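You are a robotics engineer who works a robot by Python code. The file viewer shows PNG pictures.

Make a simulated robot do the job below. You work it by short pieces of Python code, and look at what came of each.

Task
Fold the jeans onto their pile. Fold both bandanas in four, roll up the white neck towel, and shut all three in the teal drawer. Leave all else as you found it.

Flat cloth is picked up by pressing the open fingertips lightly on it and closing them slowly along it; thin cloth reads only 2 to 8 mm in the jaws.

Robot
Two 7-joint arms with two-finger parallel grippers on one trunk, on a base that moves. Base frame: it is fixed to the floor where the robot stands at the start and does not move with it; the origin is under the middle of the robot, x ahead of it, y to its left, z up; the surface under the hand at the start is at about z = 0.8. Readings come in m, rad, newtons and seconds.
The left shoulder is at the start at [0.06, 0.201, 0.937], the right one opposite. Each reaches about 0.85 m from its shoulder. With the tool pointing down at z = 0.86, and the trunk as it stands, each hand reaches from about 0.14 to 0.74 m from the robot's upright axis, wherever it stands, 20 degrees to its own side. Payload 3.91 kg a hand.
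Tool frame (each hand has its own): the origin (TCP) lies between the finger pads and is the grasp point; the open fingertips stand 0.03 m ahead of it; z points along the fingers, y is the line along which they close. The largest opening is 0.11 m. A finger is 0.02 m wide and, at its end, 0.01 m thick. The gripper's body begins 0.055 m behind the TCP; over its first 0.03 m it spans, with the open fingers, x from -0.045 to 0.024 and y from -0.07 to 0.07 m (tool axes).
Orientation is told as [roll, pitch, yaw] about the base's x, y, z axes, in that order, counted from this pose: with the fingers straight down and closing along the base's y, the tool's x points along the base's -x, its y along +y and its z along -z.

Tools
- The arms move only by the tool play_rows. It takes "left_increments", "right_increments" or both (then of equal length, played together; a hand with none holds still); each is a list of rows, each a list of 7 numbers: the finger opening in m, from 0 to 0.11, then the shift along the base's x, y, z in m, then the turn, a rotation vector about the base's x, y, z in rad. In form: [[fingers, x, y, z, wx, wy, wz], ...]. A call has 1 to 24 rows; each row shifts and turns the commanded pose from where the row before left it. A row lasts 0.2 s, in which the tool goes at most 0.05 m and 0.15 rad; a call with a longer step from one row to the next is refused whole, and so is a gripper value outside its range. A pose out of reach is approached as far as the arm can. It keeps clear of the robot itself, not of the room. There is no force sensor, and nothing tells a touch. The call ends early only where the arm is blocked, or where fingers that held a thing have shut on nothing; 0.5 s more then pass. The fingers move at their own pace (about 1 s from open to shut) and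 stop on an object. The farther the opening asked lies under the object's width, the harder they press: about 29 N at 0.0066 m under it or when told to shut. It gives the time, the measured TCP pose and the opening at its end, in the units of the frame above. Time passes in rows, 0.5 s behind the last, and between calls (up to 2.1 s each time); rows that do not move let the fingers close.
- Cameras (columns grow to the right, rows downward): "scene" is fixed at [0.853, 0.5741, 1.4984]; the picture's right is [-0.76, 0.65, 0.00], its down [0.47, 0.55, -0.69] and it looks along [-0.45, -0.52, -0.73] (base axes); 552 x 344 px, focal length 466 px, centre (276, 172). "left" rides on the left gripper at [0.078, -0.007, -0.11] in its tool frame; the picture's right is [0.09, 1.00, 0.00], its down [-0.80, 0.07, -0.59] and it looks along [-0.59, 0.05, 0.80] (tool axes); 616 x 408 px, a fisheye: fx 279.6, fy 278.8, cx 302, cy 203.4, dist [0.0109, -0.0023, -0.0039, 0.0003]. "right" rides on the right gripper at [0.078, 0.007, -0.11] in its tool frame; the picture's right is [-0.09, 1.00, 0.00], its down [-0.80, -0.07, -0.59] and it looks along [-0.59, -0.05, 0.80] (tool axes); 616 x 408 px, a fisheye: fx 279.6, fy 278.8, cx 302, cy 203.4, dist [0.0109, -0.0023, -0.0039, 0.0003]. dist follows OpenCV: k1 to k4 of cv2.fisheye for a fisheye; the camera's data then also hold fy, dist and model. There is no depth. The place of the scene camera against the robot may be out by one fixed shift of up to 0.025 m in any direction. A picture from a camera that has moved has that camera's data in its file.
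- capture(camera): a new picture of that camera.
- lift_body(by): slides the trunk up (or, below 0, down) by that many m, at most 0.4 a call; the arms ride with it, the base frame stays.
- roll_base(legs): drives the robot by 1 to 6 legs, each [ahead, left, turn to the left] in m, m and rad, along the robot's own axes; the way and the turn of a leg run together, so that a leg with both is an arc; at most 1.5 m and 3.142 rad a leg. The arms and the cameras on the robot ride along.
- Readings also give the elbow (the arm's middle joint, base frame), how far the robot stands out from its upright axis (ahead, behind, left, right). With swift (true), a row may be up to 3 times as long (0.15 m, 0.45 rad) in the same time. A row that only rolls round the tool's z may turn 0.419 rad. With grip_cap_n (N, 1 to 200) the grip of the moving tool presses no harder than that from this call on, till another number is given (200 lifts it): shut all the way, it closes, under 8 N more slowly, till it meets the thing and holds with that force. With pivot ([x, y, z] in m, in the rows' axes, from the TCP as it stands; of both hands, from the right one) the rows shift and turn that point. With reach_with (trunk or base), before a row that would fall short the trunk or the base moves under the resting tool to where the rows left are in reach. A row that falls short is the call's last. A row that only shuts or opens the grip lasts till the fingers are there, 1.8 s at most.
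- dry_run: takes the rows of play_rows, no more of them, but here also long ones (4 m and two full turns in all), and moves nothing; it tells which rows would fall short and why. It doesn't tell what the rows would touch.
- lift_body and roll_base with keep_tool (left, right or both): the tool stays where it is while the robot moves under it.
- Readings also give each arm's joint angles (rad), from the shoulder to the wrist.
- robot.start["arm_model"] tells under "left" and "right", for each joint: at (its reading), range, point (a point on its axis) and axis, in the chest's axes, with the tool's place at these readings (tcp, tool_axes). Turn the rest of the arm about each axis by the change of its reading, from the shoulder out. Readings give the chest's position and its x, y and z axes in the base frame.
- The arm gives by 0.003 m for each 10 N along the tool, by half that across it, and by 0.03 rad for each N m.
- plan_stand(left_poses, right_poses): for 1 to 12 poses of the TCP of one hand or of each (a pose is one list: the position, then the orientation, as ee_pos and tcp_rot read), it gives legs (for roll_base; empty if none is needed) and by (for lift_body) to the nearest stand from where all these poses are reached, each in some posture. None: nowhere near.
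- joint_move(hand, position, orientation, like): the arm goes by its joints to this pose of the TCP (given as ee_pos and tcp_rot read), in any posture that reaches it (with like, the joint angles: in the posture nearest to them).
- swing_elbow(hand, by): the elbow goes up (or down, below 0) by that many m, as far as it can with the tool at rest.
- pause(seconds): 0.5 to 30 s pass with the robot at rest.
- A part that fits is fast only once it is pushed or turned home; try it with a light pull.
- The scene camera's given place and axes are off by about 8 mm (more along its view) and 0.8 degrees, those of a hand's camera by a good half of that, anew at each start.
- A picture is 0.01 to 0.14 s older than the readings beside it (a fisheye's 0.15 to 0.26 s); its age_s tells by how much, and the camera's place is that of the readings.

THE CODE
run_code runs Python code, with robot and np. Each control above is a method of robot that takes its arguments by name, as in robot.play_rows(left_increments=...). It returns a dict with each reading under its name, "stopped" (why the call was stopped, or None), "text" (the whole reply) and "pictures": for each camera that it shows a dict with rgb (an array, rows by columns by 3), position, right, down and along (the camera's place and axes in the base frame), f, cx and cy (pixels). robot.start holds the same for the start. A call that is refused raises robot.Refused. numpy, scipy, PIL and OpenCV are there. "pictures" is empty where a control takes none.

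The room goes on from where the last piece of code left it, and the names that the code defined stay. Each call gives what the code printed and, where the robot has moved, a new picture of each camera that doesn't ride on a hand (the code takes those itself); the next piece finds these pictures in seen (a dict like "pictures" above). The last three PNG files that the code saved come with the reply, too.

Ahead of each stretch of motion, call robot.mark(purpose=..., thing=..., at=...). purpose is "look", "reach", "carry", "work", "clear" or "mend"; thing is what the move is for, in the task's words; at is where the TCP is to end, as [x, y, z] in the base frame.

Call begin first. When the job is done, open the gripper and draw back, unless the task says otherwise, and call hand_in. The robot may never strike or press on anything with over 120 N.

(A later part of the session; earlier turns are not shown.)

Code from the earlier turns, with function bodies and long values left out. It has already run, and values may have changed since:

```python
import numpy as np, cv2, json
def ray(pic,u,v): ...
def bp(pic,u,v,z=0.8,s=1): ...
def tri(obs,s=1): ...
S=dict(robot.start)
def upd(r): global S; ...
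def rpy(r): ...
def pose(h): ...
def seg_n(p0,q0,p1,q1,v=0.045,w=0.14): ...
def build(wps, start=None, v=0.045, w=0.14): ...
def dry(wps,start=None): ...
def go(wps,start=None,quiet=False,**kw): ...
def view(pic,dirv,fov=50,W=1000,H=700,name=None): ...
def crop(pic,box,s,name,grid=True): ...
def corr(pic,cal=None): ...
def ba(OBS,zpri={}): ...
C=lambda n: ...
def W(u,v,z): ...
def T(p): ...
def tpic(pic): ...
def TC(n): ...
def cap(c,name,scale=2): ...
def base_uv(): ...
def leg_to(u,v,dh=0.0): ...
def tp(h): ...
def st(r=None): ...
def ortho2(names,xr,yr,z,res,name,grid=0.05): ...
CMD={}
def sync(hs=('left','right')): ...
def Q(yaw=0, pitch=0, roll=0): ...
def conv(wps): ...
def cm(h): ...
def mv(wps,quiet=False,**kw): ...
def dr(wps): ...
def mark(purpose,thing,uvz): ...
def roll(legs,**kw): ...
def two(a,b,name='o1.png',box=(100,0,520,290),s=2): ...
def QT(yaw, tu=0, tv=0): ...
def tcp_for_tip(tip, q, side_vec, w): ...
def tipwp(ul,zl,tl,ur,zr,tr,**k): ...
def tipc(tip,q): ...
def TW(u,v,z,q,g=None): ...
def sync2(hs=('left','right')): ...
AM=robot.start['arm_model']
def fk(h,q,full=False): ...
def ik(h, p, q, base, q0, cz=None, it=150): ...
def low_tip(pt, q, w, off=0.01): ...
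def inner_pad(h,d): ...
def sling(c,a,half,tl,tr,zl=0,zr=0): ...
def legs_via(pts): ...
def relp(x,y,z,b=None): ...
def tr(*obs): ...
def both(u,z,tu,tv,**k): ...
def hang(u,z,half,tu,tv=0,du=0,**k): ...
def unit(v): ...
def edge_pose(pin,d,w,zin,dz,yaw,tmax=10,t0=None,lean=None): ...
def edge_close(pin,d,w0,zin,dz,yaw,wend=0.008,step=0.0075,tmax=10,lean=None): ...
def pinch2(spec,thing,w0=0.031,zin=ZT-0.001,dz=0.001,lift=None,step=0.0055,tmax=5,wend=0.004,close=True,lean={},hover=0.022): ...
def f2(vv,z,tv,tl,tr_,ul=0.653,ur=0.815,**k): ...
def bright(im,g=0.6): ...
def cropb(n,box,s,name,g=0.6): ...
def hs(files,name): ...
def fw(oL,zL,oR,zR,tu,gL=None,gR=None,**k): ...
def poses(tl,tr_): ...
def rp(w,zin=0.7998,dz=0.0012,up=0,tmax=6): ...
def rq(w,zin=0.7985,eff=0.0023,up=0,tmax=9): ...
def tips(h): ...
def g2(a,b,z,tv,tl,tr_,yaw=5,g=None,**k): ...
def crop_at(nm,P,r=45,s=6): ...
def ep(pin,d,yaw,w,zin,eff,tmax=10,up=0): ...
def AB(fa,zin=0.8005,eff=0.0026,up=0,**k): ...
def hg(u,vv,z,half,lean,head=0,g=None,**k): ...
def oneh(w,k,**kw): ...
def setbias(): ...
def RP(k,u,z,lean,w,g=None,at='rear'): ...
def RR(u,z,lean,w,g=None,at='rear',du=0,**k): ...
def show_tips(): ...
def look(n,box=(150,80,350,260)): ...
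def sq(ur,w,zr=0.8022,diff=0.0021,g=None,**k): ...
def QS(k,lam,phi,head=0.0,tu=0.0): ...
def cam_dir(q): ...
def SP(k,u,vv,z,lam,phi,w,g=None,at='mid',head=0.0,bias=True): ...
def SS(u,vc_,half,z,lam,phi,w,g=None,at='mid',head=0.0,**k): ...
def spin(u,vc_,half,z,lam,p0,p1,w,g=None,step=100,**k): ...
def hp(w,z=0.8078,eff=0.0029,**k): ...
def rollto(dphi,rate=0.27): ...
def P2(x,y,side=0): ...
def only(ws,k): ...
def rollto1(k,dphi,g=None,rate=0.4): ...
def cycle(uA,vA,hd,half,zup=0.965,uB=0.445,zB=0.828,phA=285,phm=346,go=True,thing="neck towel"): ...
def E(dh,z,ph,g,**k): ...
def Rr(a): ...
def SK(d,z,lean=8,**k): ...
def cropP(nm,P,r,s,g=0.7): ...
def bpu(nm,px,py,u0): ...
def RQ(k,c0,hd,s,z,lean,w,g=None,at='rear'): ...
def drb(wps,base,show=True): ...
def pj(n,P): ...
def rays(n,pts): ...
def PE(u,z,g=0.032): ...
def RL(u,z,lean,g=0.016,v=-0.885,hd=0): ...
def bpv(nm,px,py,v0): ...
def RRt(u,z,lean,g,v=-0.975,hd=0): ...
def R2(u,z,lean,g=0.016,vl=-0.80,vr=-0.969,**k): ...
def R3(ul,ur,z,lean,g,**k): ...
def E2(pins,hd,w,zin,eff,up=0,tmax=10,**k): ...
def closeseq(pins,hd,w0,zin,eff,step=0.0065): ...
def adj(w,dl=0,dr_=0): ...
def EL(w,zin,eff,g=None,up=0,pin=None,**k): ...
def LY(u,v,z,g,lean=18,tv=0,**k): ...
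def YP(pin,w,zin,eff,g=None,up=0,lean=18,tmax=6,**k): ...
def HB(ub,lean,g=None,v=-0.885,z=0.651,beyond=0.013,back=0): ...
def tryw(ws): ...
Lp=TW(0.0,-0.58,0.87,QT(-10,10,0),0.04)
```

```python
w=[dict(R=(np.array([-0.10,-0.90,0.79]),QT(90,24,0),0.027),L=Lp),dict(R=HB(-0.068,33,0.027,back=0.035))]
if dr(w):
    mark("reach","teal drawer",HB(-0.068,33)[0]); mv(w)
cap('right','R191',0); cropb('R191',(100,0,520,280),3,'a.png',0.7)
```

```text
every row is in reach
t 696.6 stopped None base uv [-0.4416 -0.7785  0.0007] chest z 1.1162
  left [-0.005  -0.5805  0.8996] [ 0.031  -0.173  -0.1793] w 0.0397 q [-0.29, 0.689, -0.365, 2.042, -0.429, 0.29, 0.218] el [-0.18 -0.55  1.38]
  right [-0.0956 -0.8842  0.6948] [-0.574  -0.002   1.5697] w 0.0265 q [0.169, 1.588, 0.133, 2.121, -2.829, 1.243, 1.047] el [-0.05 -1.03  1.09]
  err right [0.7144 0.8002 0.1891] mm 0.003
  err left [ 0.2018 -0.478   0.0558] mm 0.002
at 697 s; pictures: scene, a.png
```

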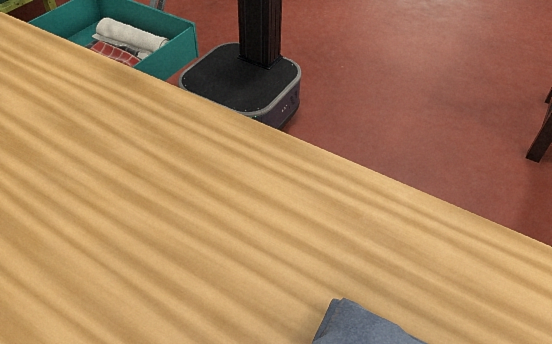

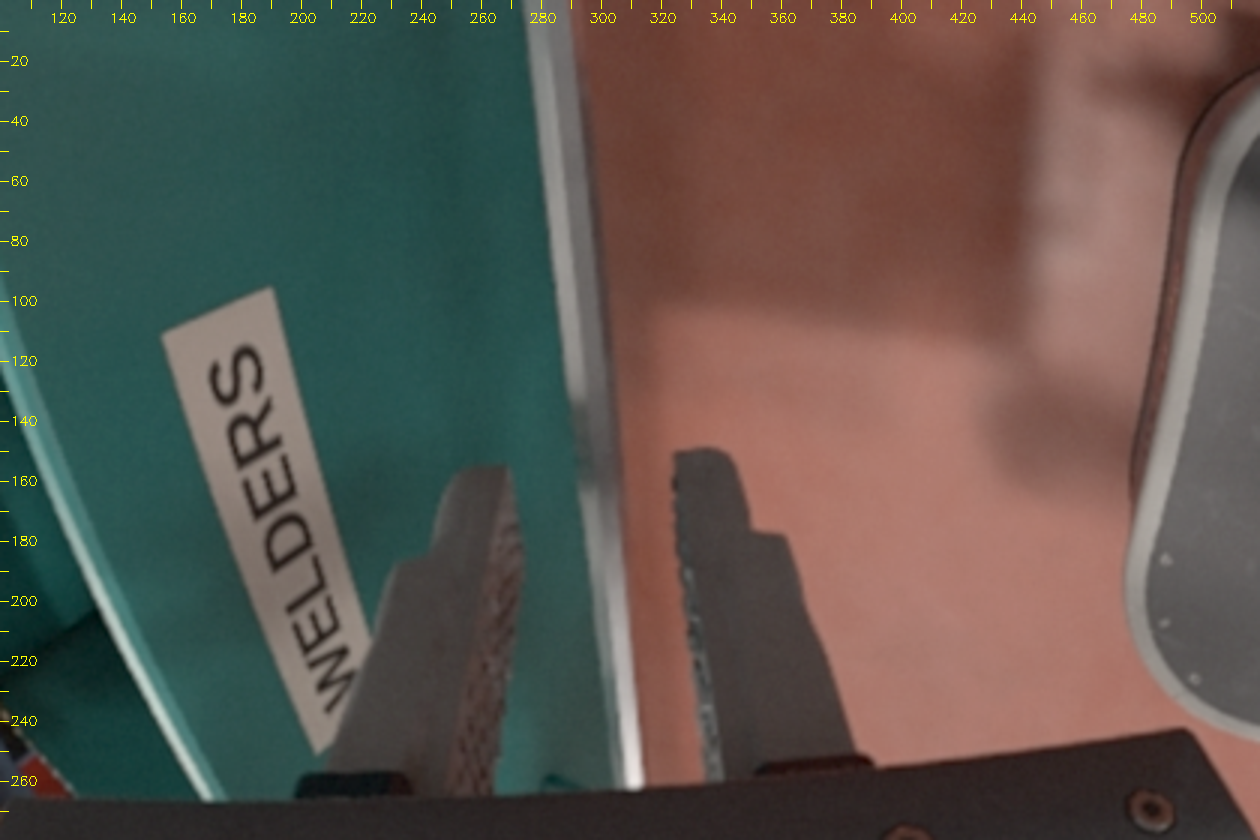

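```python
w=[dict(R=HB(-0.068,33,0.027),n=2),dict(R=HB(-0.068,33,0.0))]
w2=[dict(R=HB(-0.05,34,0.0),n=2),dict(R=HB(0.12,43,0.0),v=0.02)]
if dr(w+w2):
    mv(w,quiet=True); print(S['right_width'],(tp('right')[0]-cm('right')[0])*1000)
    if 0.006<S['right_width']<0.014:
        mark("work","teal drawer",HB(0.294,46)[0]); mv(w2)
cap('left','L192',0); cap('right','R192',0); cropb('L192',(0,0,420,280),3,'b.png',0.7); two('R191','R192',box=(100,0,520,290))
```

```text
every row is in reach
0.0099 [0.5581 0.1507 0.0426]
t 700.9 stopped None base uv [-0.4416 -0.7785  0.0007] chest z 1.1161
  left [-0.0051 -0.5812  0.8991] [ 0.031  -0.173  -0.1793] w 0.0397 q [-0.288, 0.695, -0.365, 2.039, -0.429, 0.29, 0.218] el [-0.18 -0.55  1.38]
  right [ 0.1011 -0.8855  0.6631] [-0.73    0.002   1.5697] w 0.0099 q [0.148, 1.585, 0.124, 1.536, -2.803, 0.812, 0.894] el [-0.05 -1.03  1.09]
  err right [-7.2601 -0.5038 -0.333 ] mm 0.021
at 701 s; pictures: scene, b.png, o1.png
```

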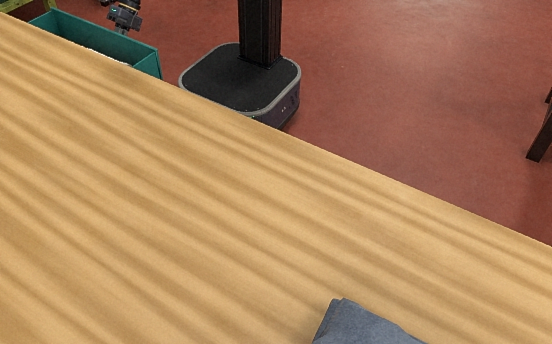

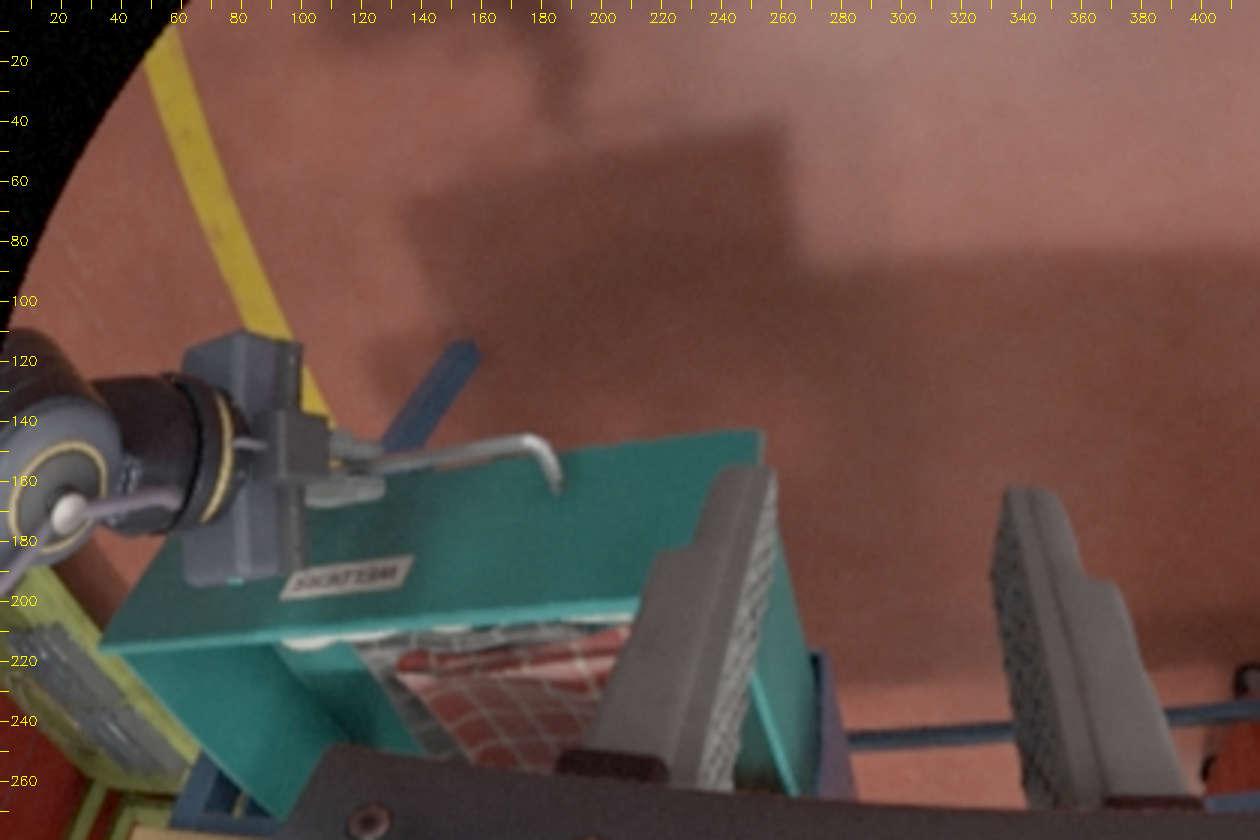

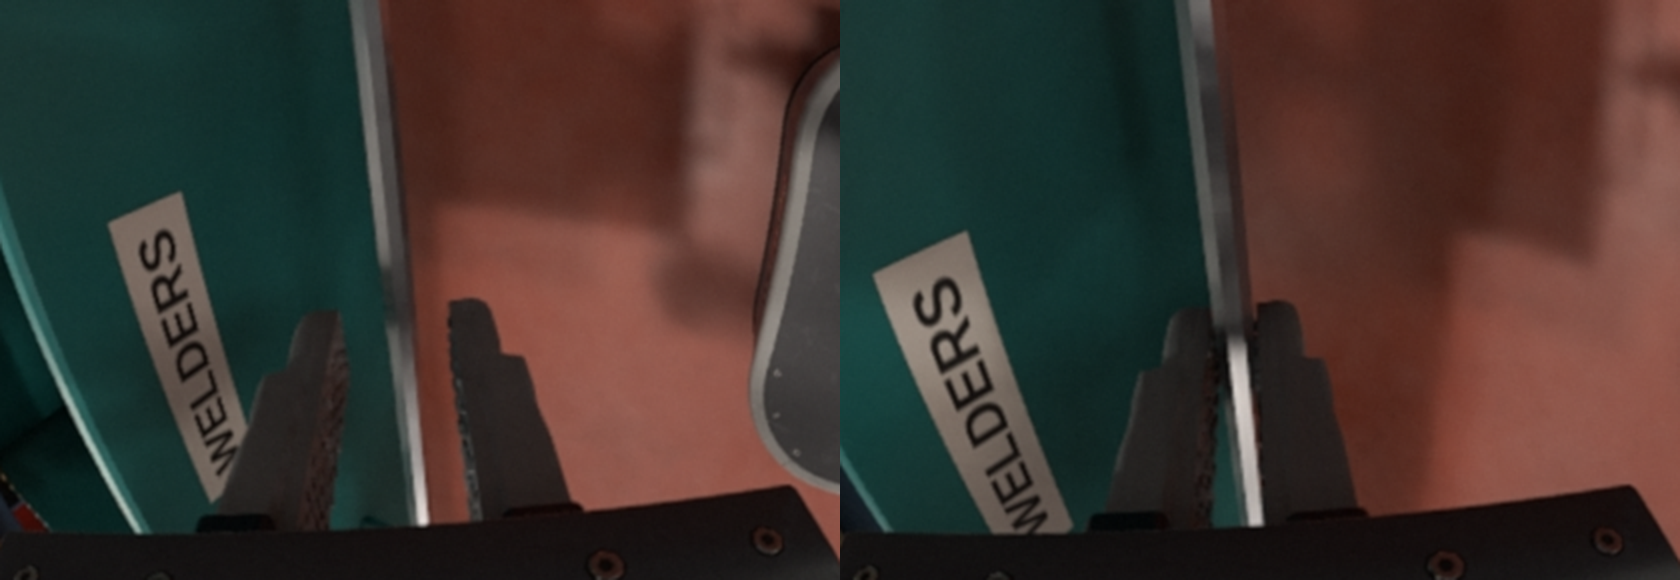

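```python
print('red corner',T(bp(C('L192'),133,217,0.63)),'was',T(bp(C('L190'),138,146,0.63)))
w=[dict(R=HB(0.275,48,0.0),v=0.02),dict(R=HB(0.294,48,0.0),n=2)]
if dr(w+[dict(R=HB(0.315,48,0.0))]):
    mv(w,quiet=True); e=(tp('right')[0]-cm('right')[0])*1000; print(e,tp('right')[0]); prev=tp('right')[0][0]
    for ub in (0.300,0.306,0.312):
        mv([dict(R=HB(ub,48,0.0))],quiet=True); e=(tp('right')[0]-cm('right')[0])*1000; now=tp('right')[0][0]; print(ub,e,now,(now-prev)*1000)
        if now-prev<0.003 or e[0]<-13 or S['stopped']: break
        prev=now
st(); cap('left','L193',0); cap('right','R193',0); cropb('L193',(0,120,420,300),3,'b.png',0.7); two('R142','R193',box=(0,0,420,290))
```

```text
red corner [ 0.2836 -0.9641  0.63  ] was [ 0.1072 -0.9674  0.63  ]
every row is in reach
[-5.2822 -1.0097 -0.6752] [ 0.2761 -0.886   0.6617]
0.3 [-6.6959 -0.8864 -0.7752] 0.280670663965133 4.586370800961692
0.306 [-11.6502  -0.6097  -1.5752] 0.2817163461044663 1.0456821393332594
t 704.5 stopped None base uv [-0.4419 -0.7785  0.0007] chest z 1.1166
  left [-0.0064 -0.5811  0.8995] [ 0.031  -0.173  -0.1793] w 0.0397 q [-0.288, 0.696, -0.365, 2.039, -0.429, 0.29, 0.218] el [-0.18 -0.55  1.38]
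  right [ 0.2817 -0.8856  0.6608] [-0.812   0.003   1.5657] w 0.0099 q [0.016, 1.81, -0.045, 0.684, -2.293, 0.283, 0.515] el [-0.06 -0.96  1.04]
at 705 s; pictures: scene, b.png, o1.png
```

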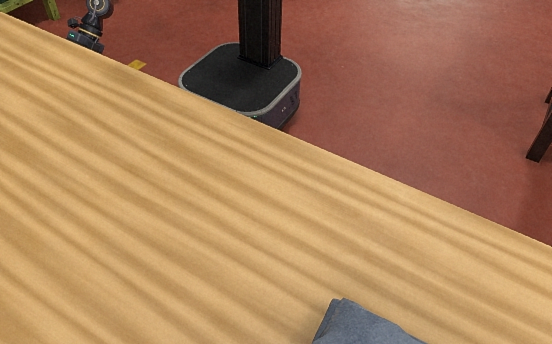

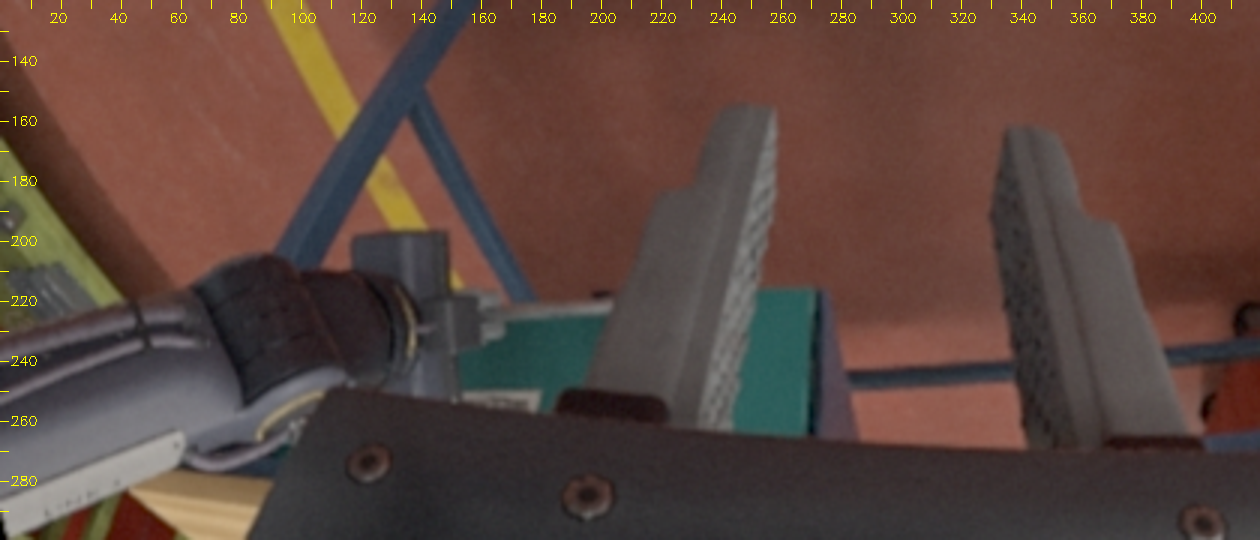

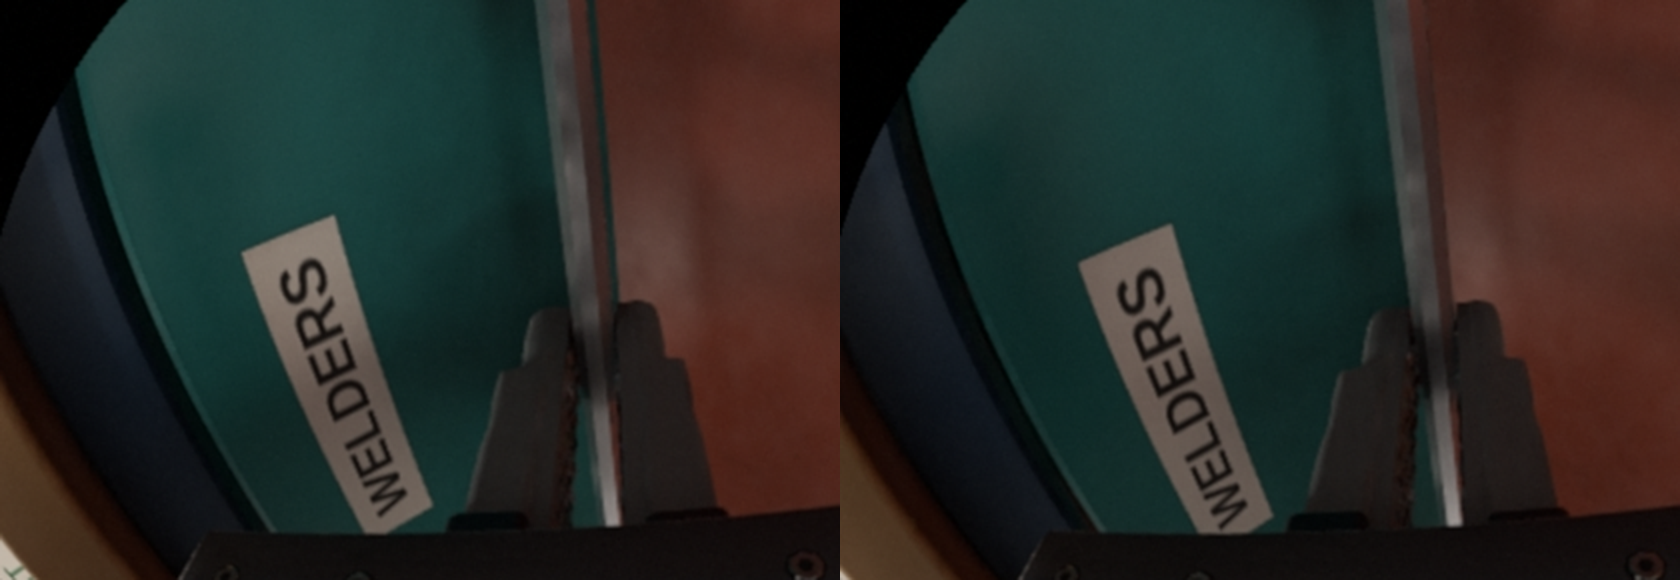

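```python
w=[dict(R=HB(0.296,48,0.0)),dict(R=HB(0.295,48,0.028)),dict(R=HB(0.295,48,0.028,back=0.04),n=2),dict(R=HB(0.295,46,0.06,back=0.12,v=-0.90)),dict(R=(np.array([0.05,-0.98,0.88]),QT(90,28,0),0.08),L=(None,None,0.08))]
if dr(w):
    mark("clear","teal drawer",(0.05,-0.98,0.88)); mv(w)
cap('right','R194',0); cap('scene','S194',2); cropb('R194',(0,0,616,408),2,'a.png',0.7)
print(pj('R194',[(0.294,-1.005,0.651),(0.326,-1.114,0.61),(0.326,-1.114,0.738)]))
```

```text
every row is in reach
t 707.6 stopped None base uv [-0.4416 -0.7785  0.0007] chest z 1.117
  left [-0.0048 -0.5812  0.8993] [ 0.031  -0.171  -0.1793] w 0.0796 q [-0.288, 0.695, -0.363, 2.039, -0.429, 0.29, 0.218] el [-0.18 -0.55  1.38]
  right [ 0.0501 -0.9794  0.8809] [-0.487   0.      1.5747] w 0.0798 q [-0.056, 0.77, -0.133, 2.046, -2.29, 0.276, 0.578] el [-0.15 -1.05  1.35]
  err right [0.1194 0.5501 0.9   ] mm 0.004
  err left [ 0.3862 -1.1751 -0.2442] mm 0.002
[[225.7  66.5]
 [218.4   0.2]
 [151.5   7.7]]
at 708 s; pictures: scene, S194.png, a.png
```

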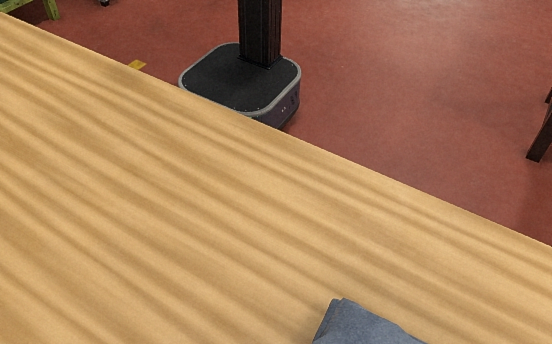

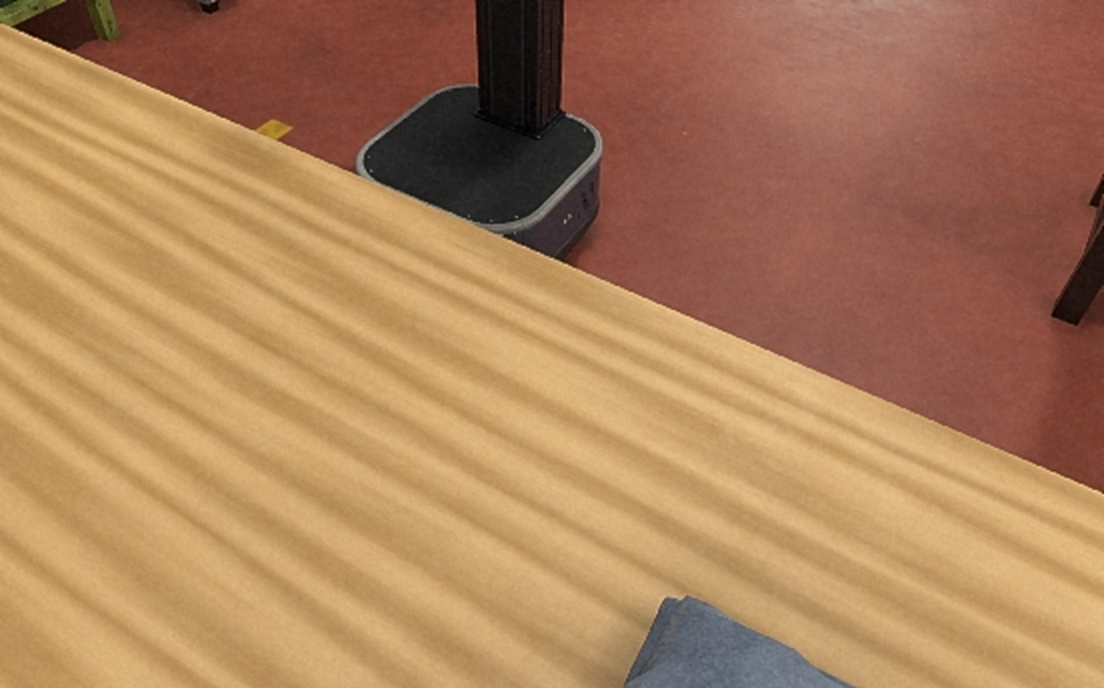

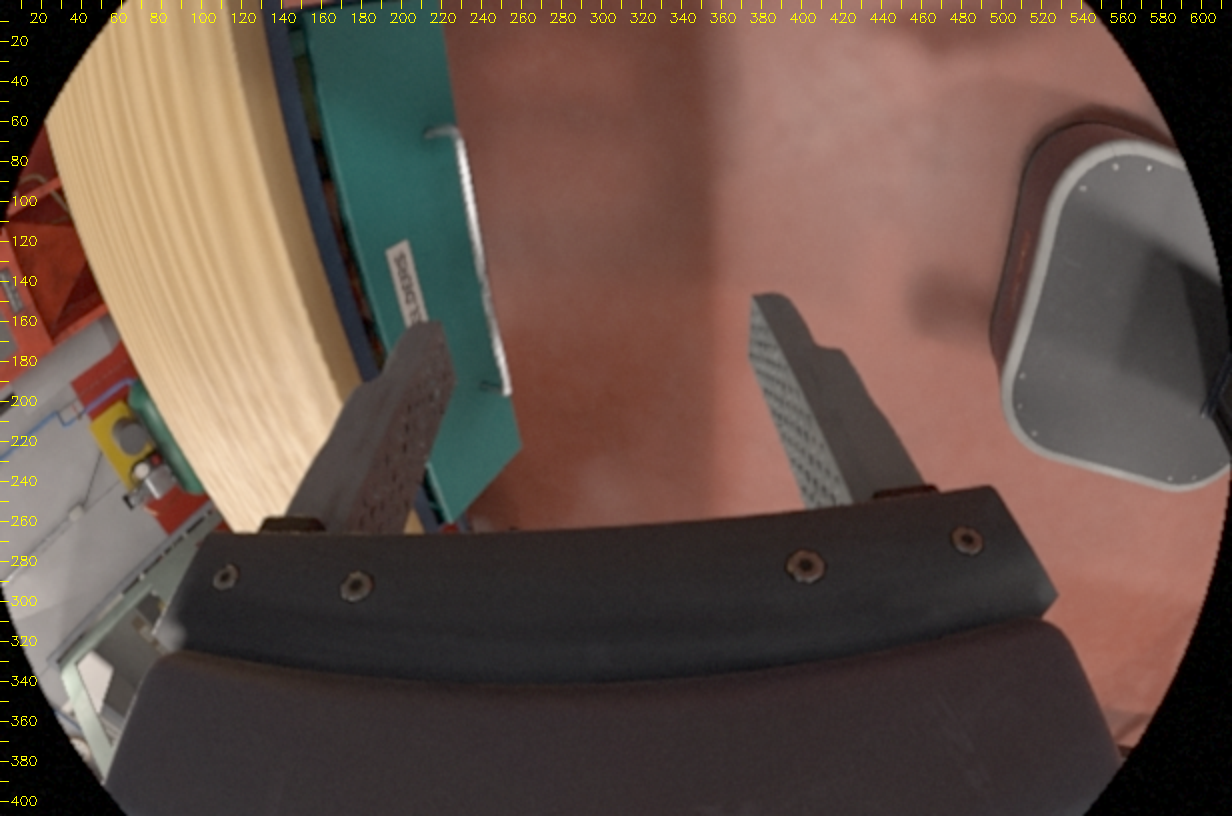

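Request:
hand_in()

```text
Handed in.
```

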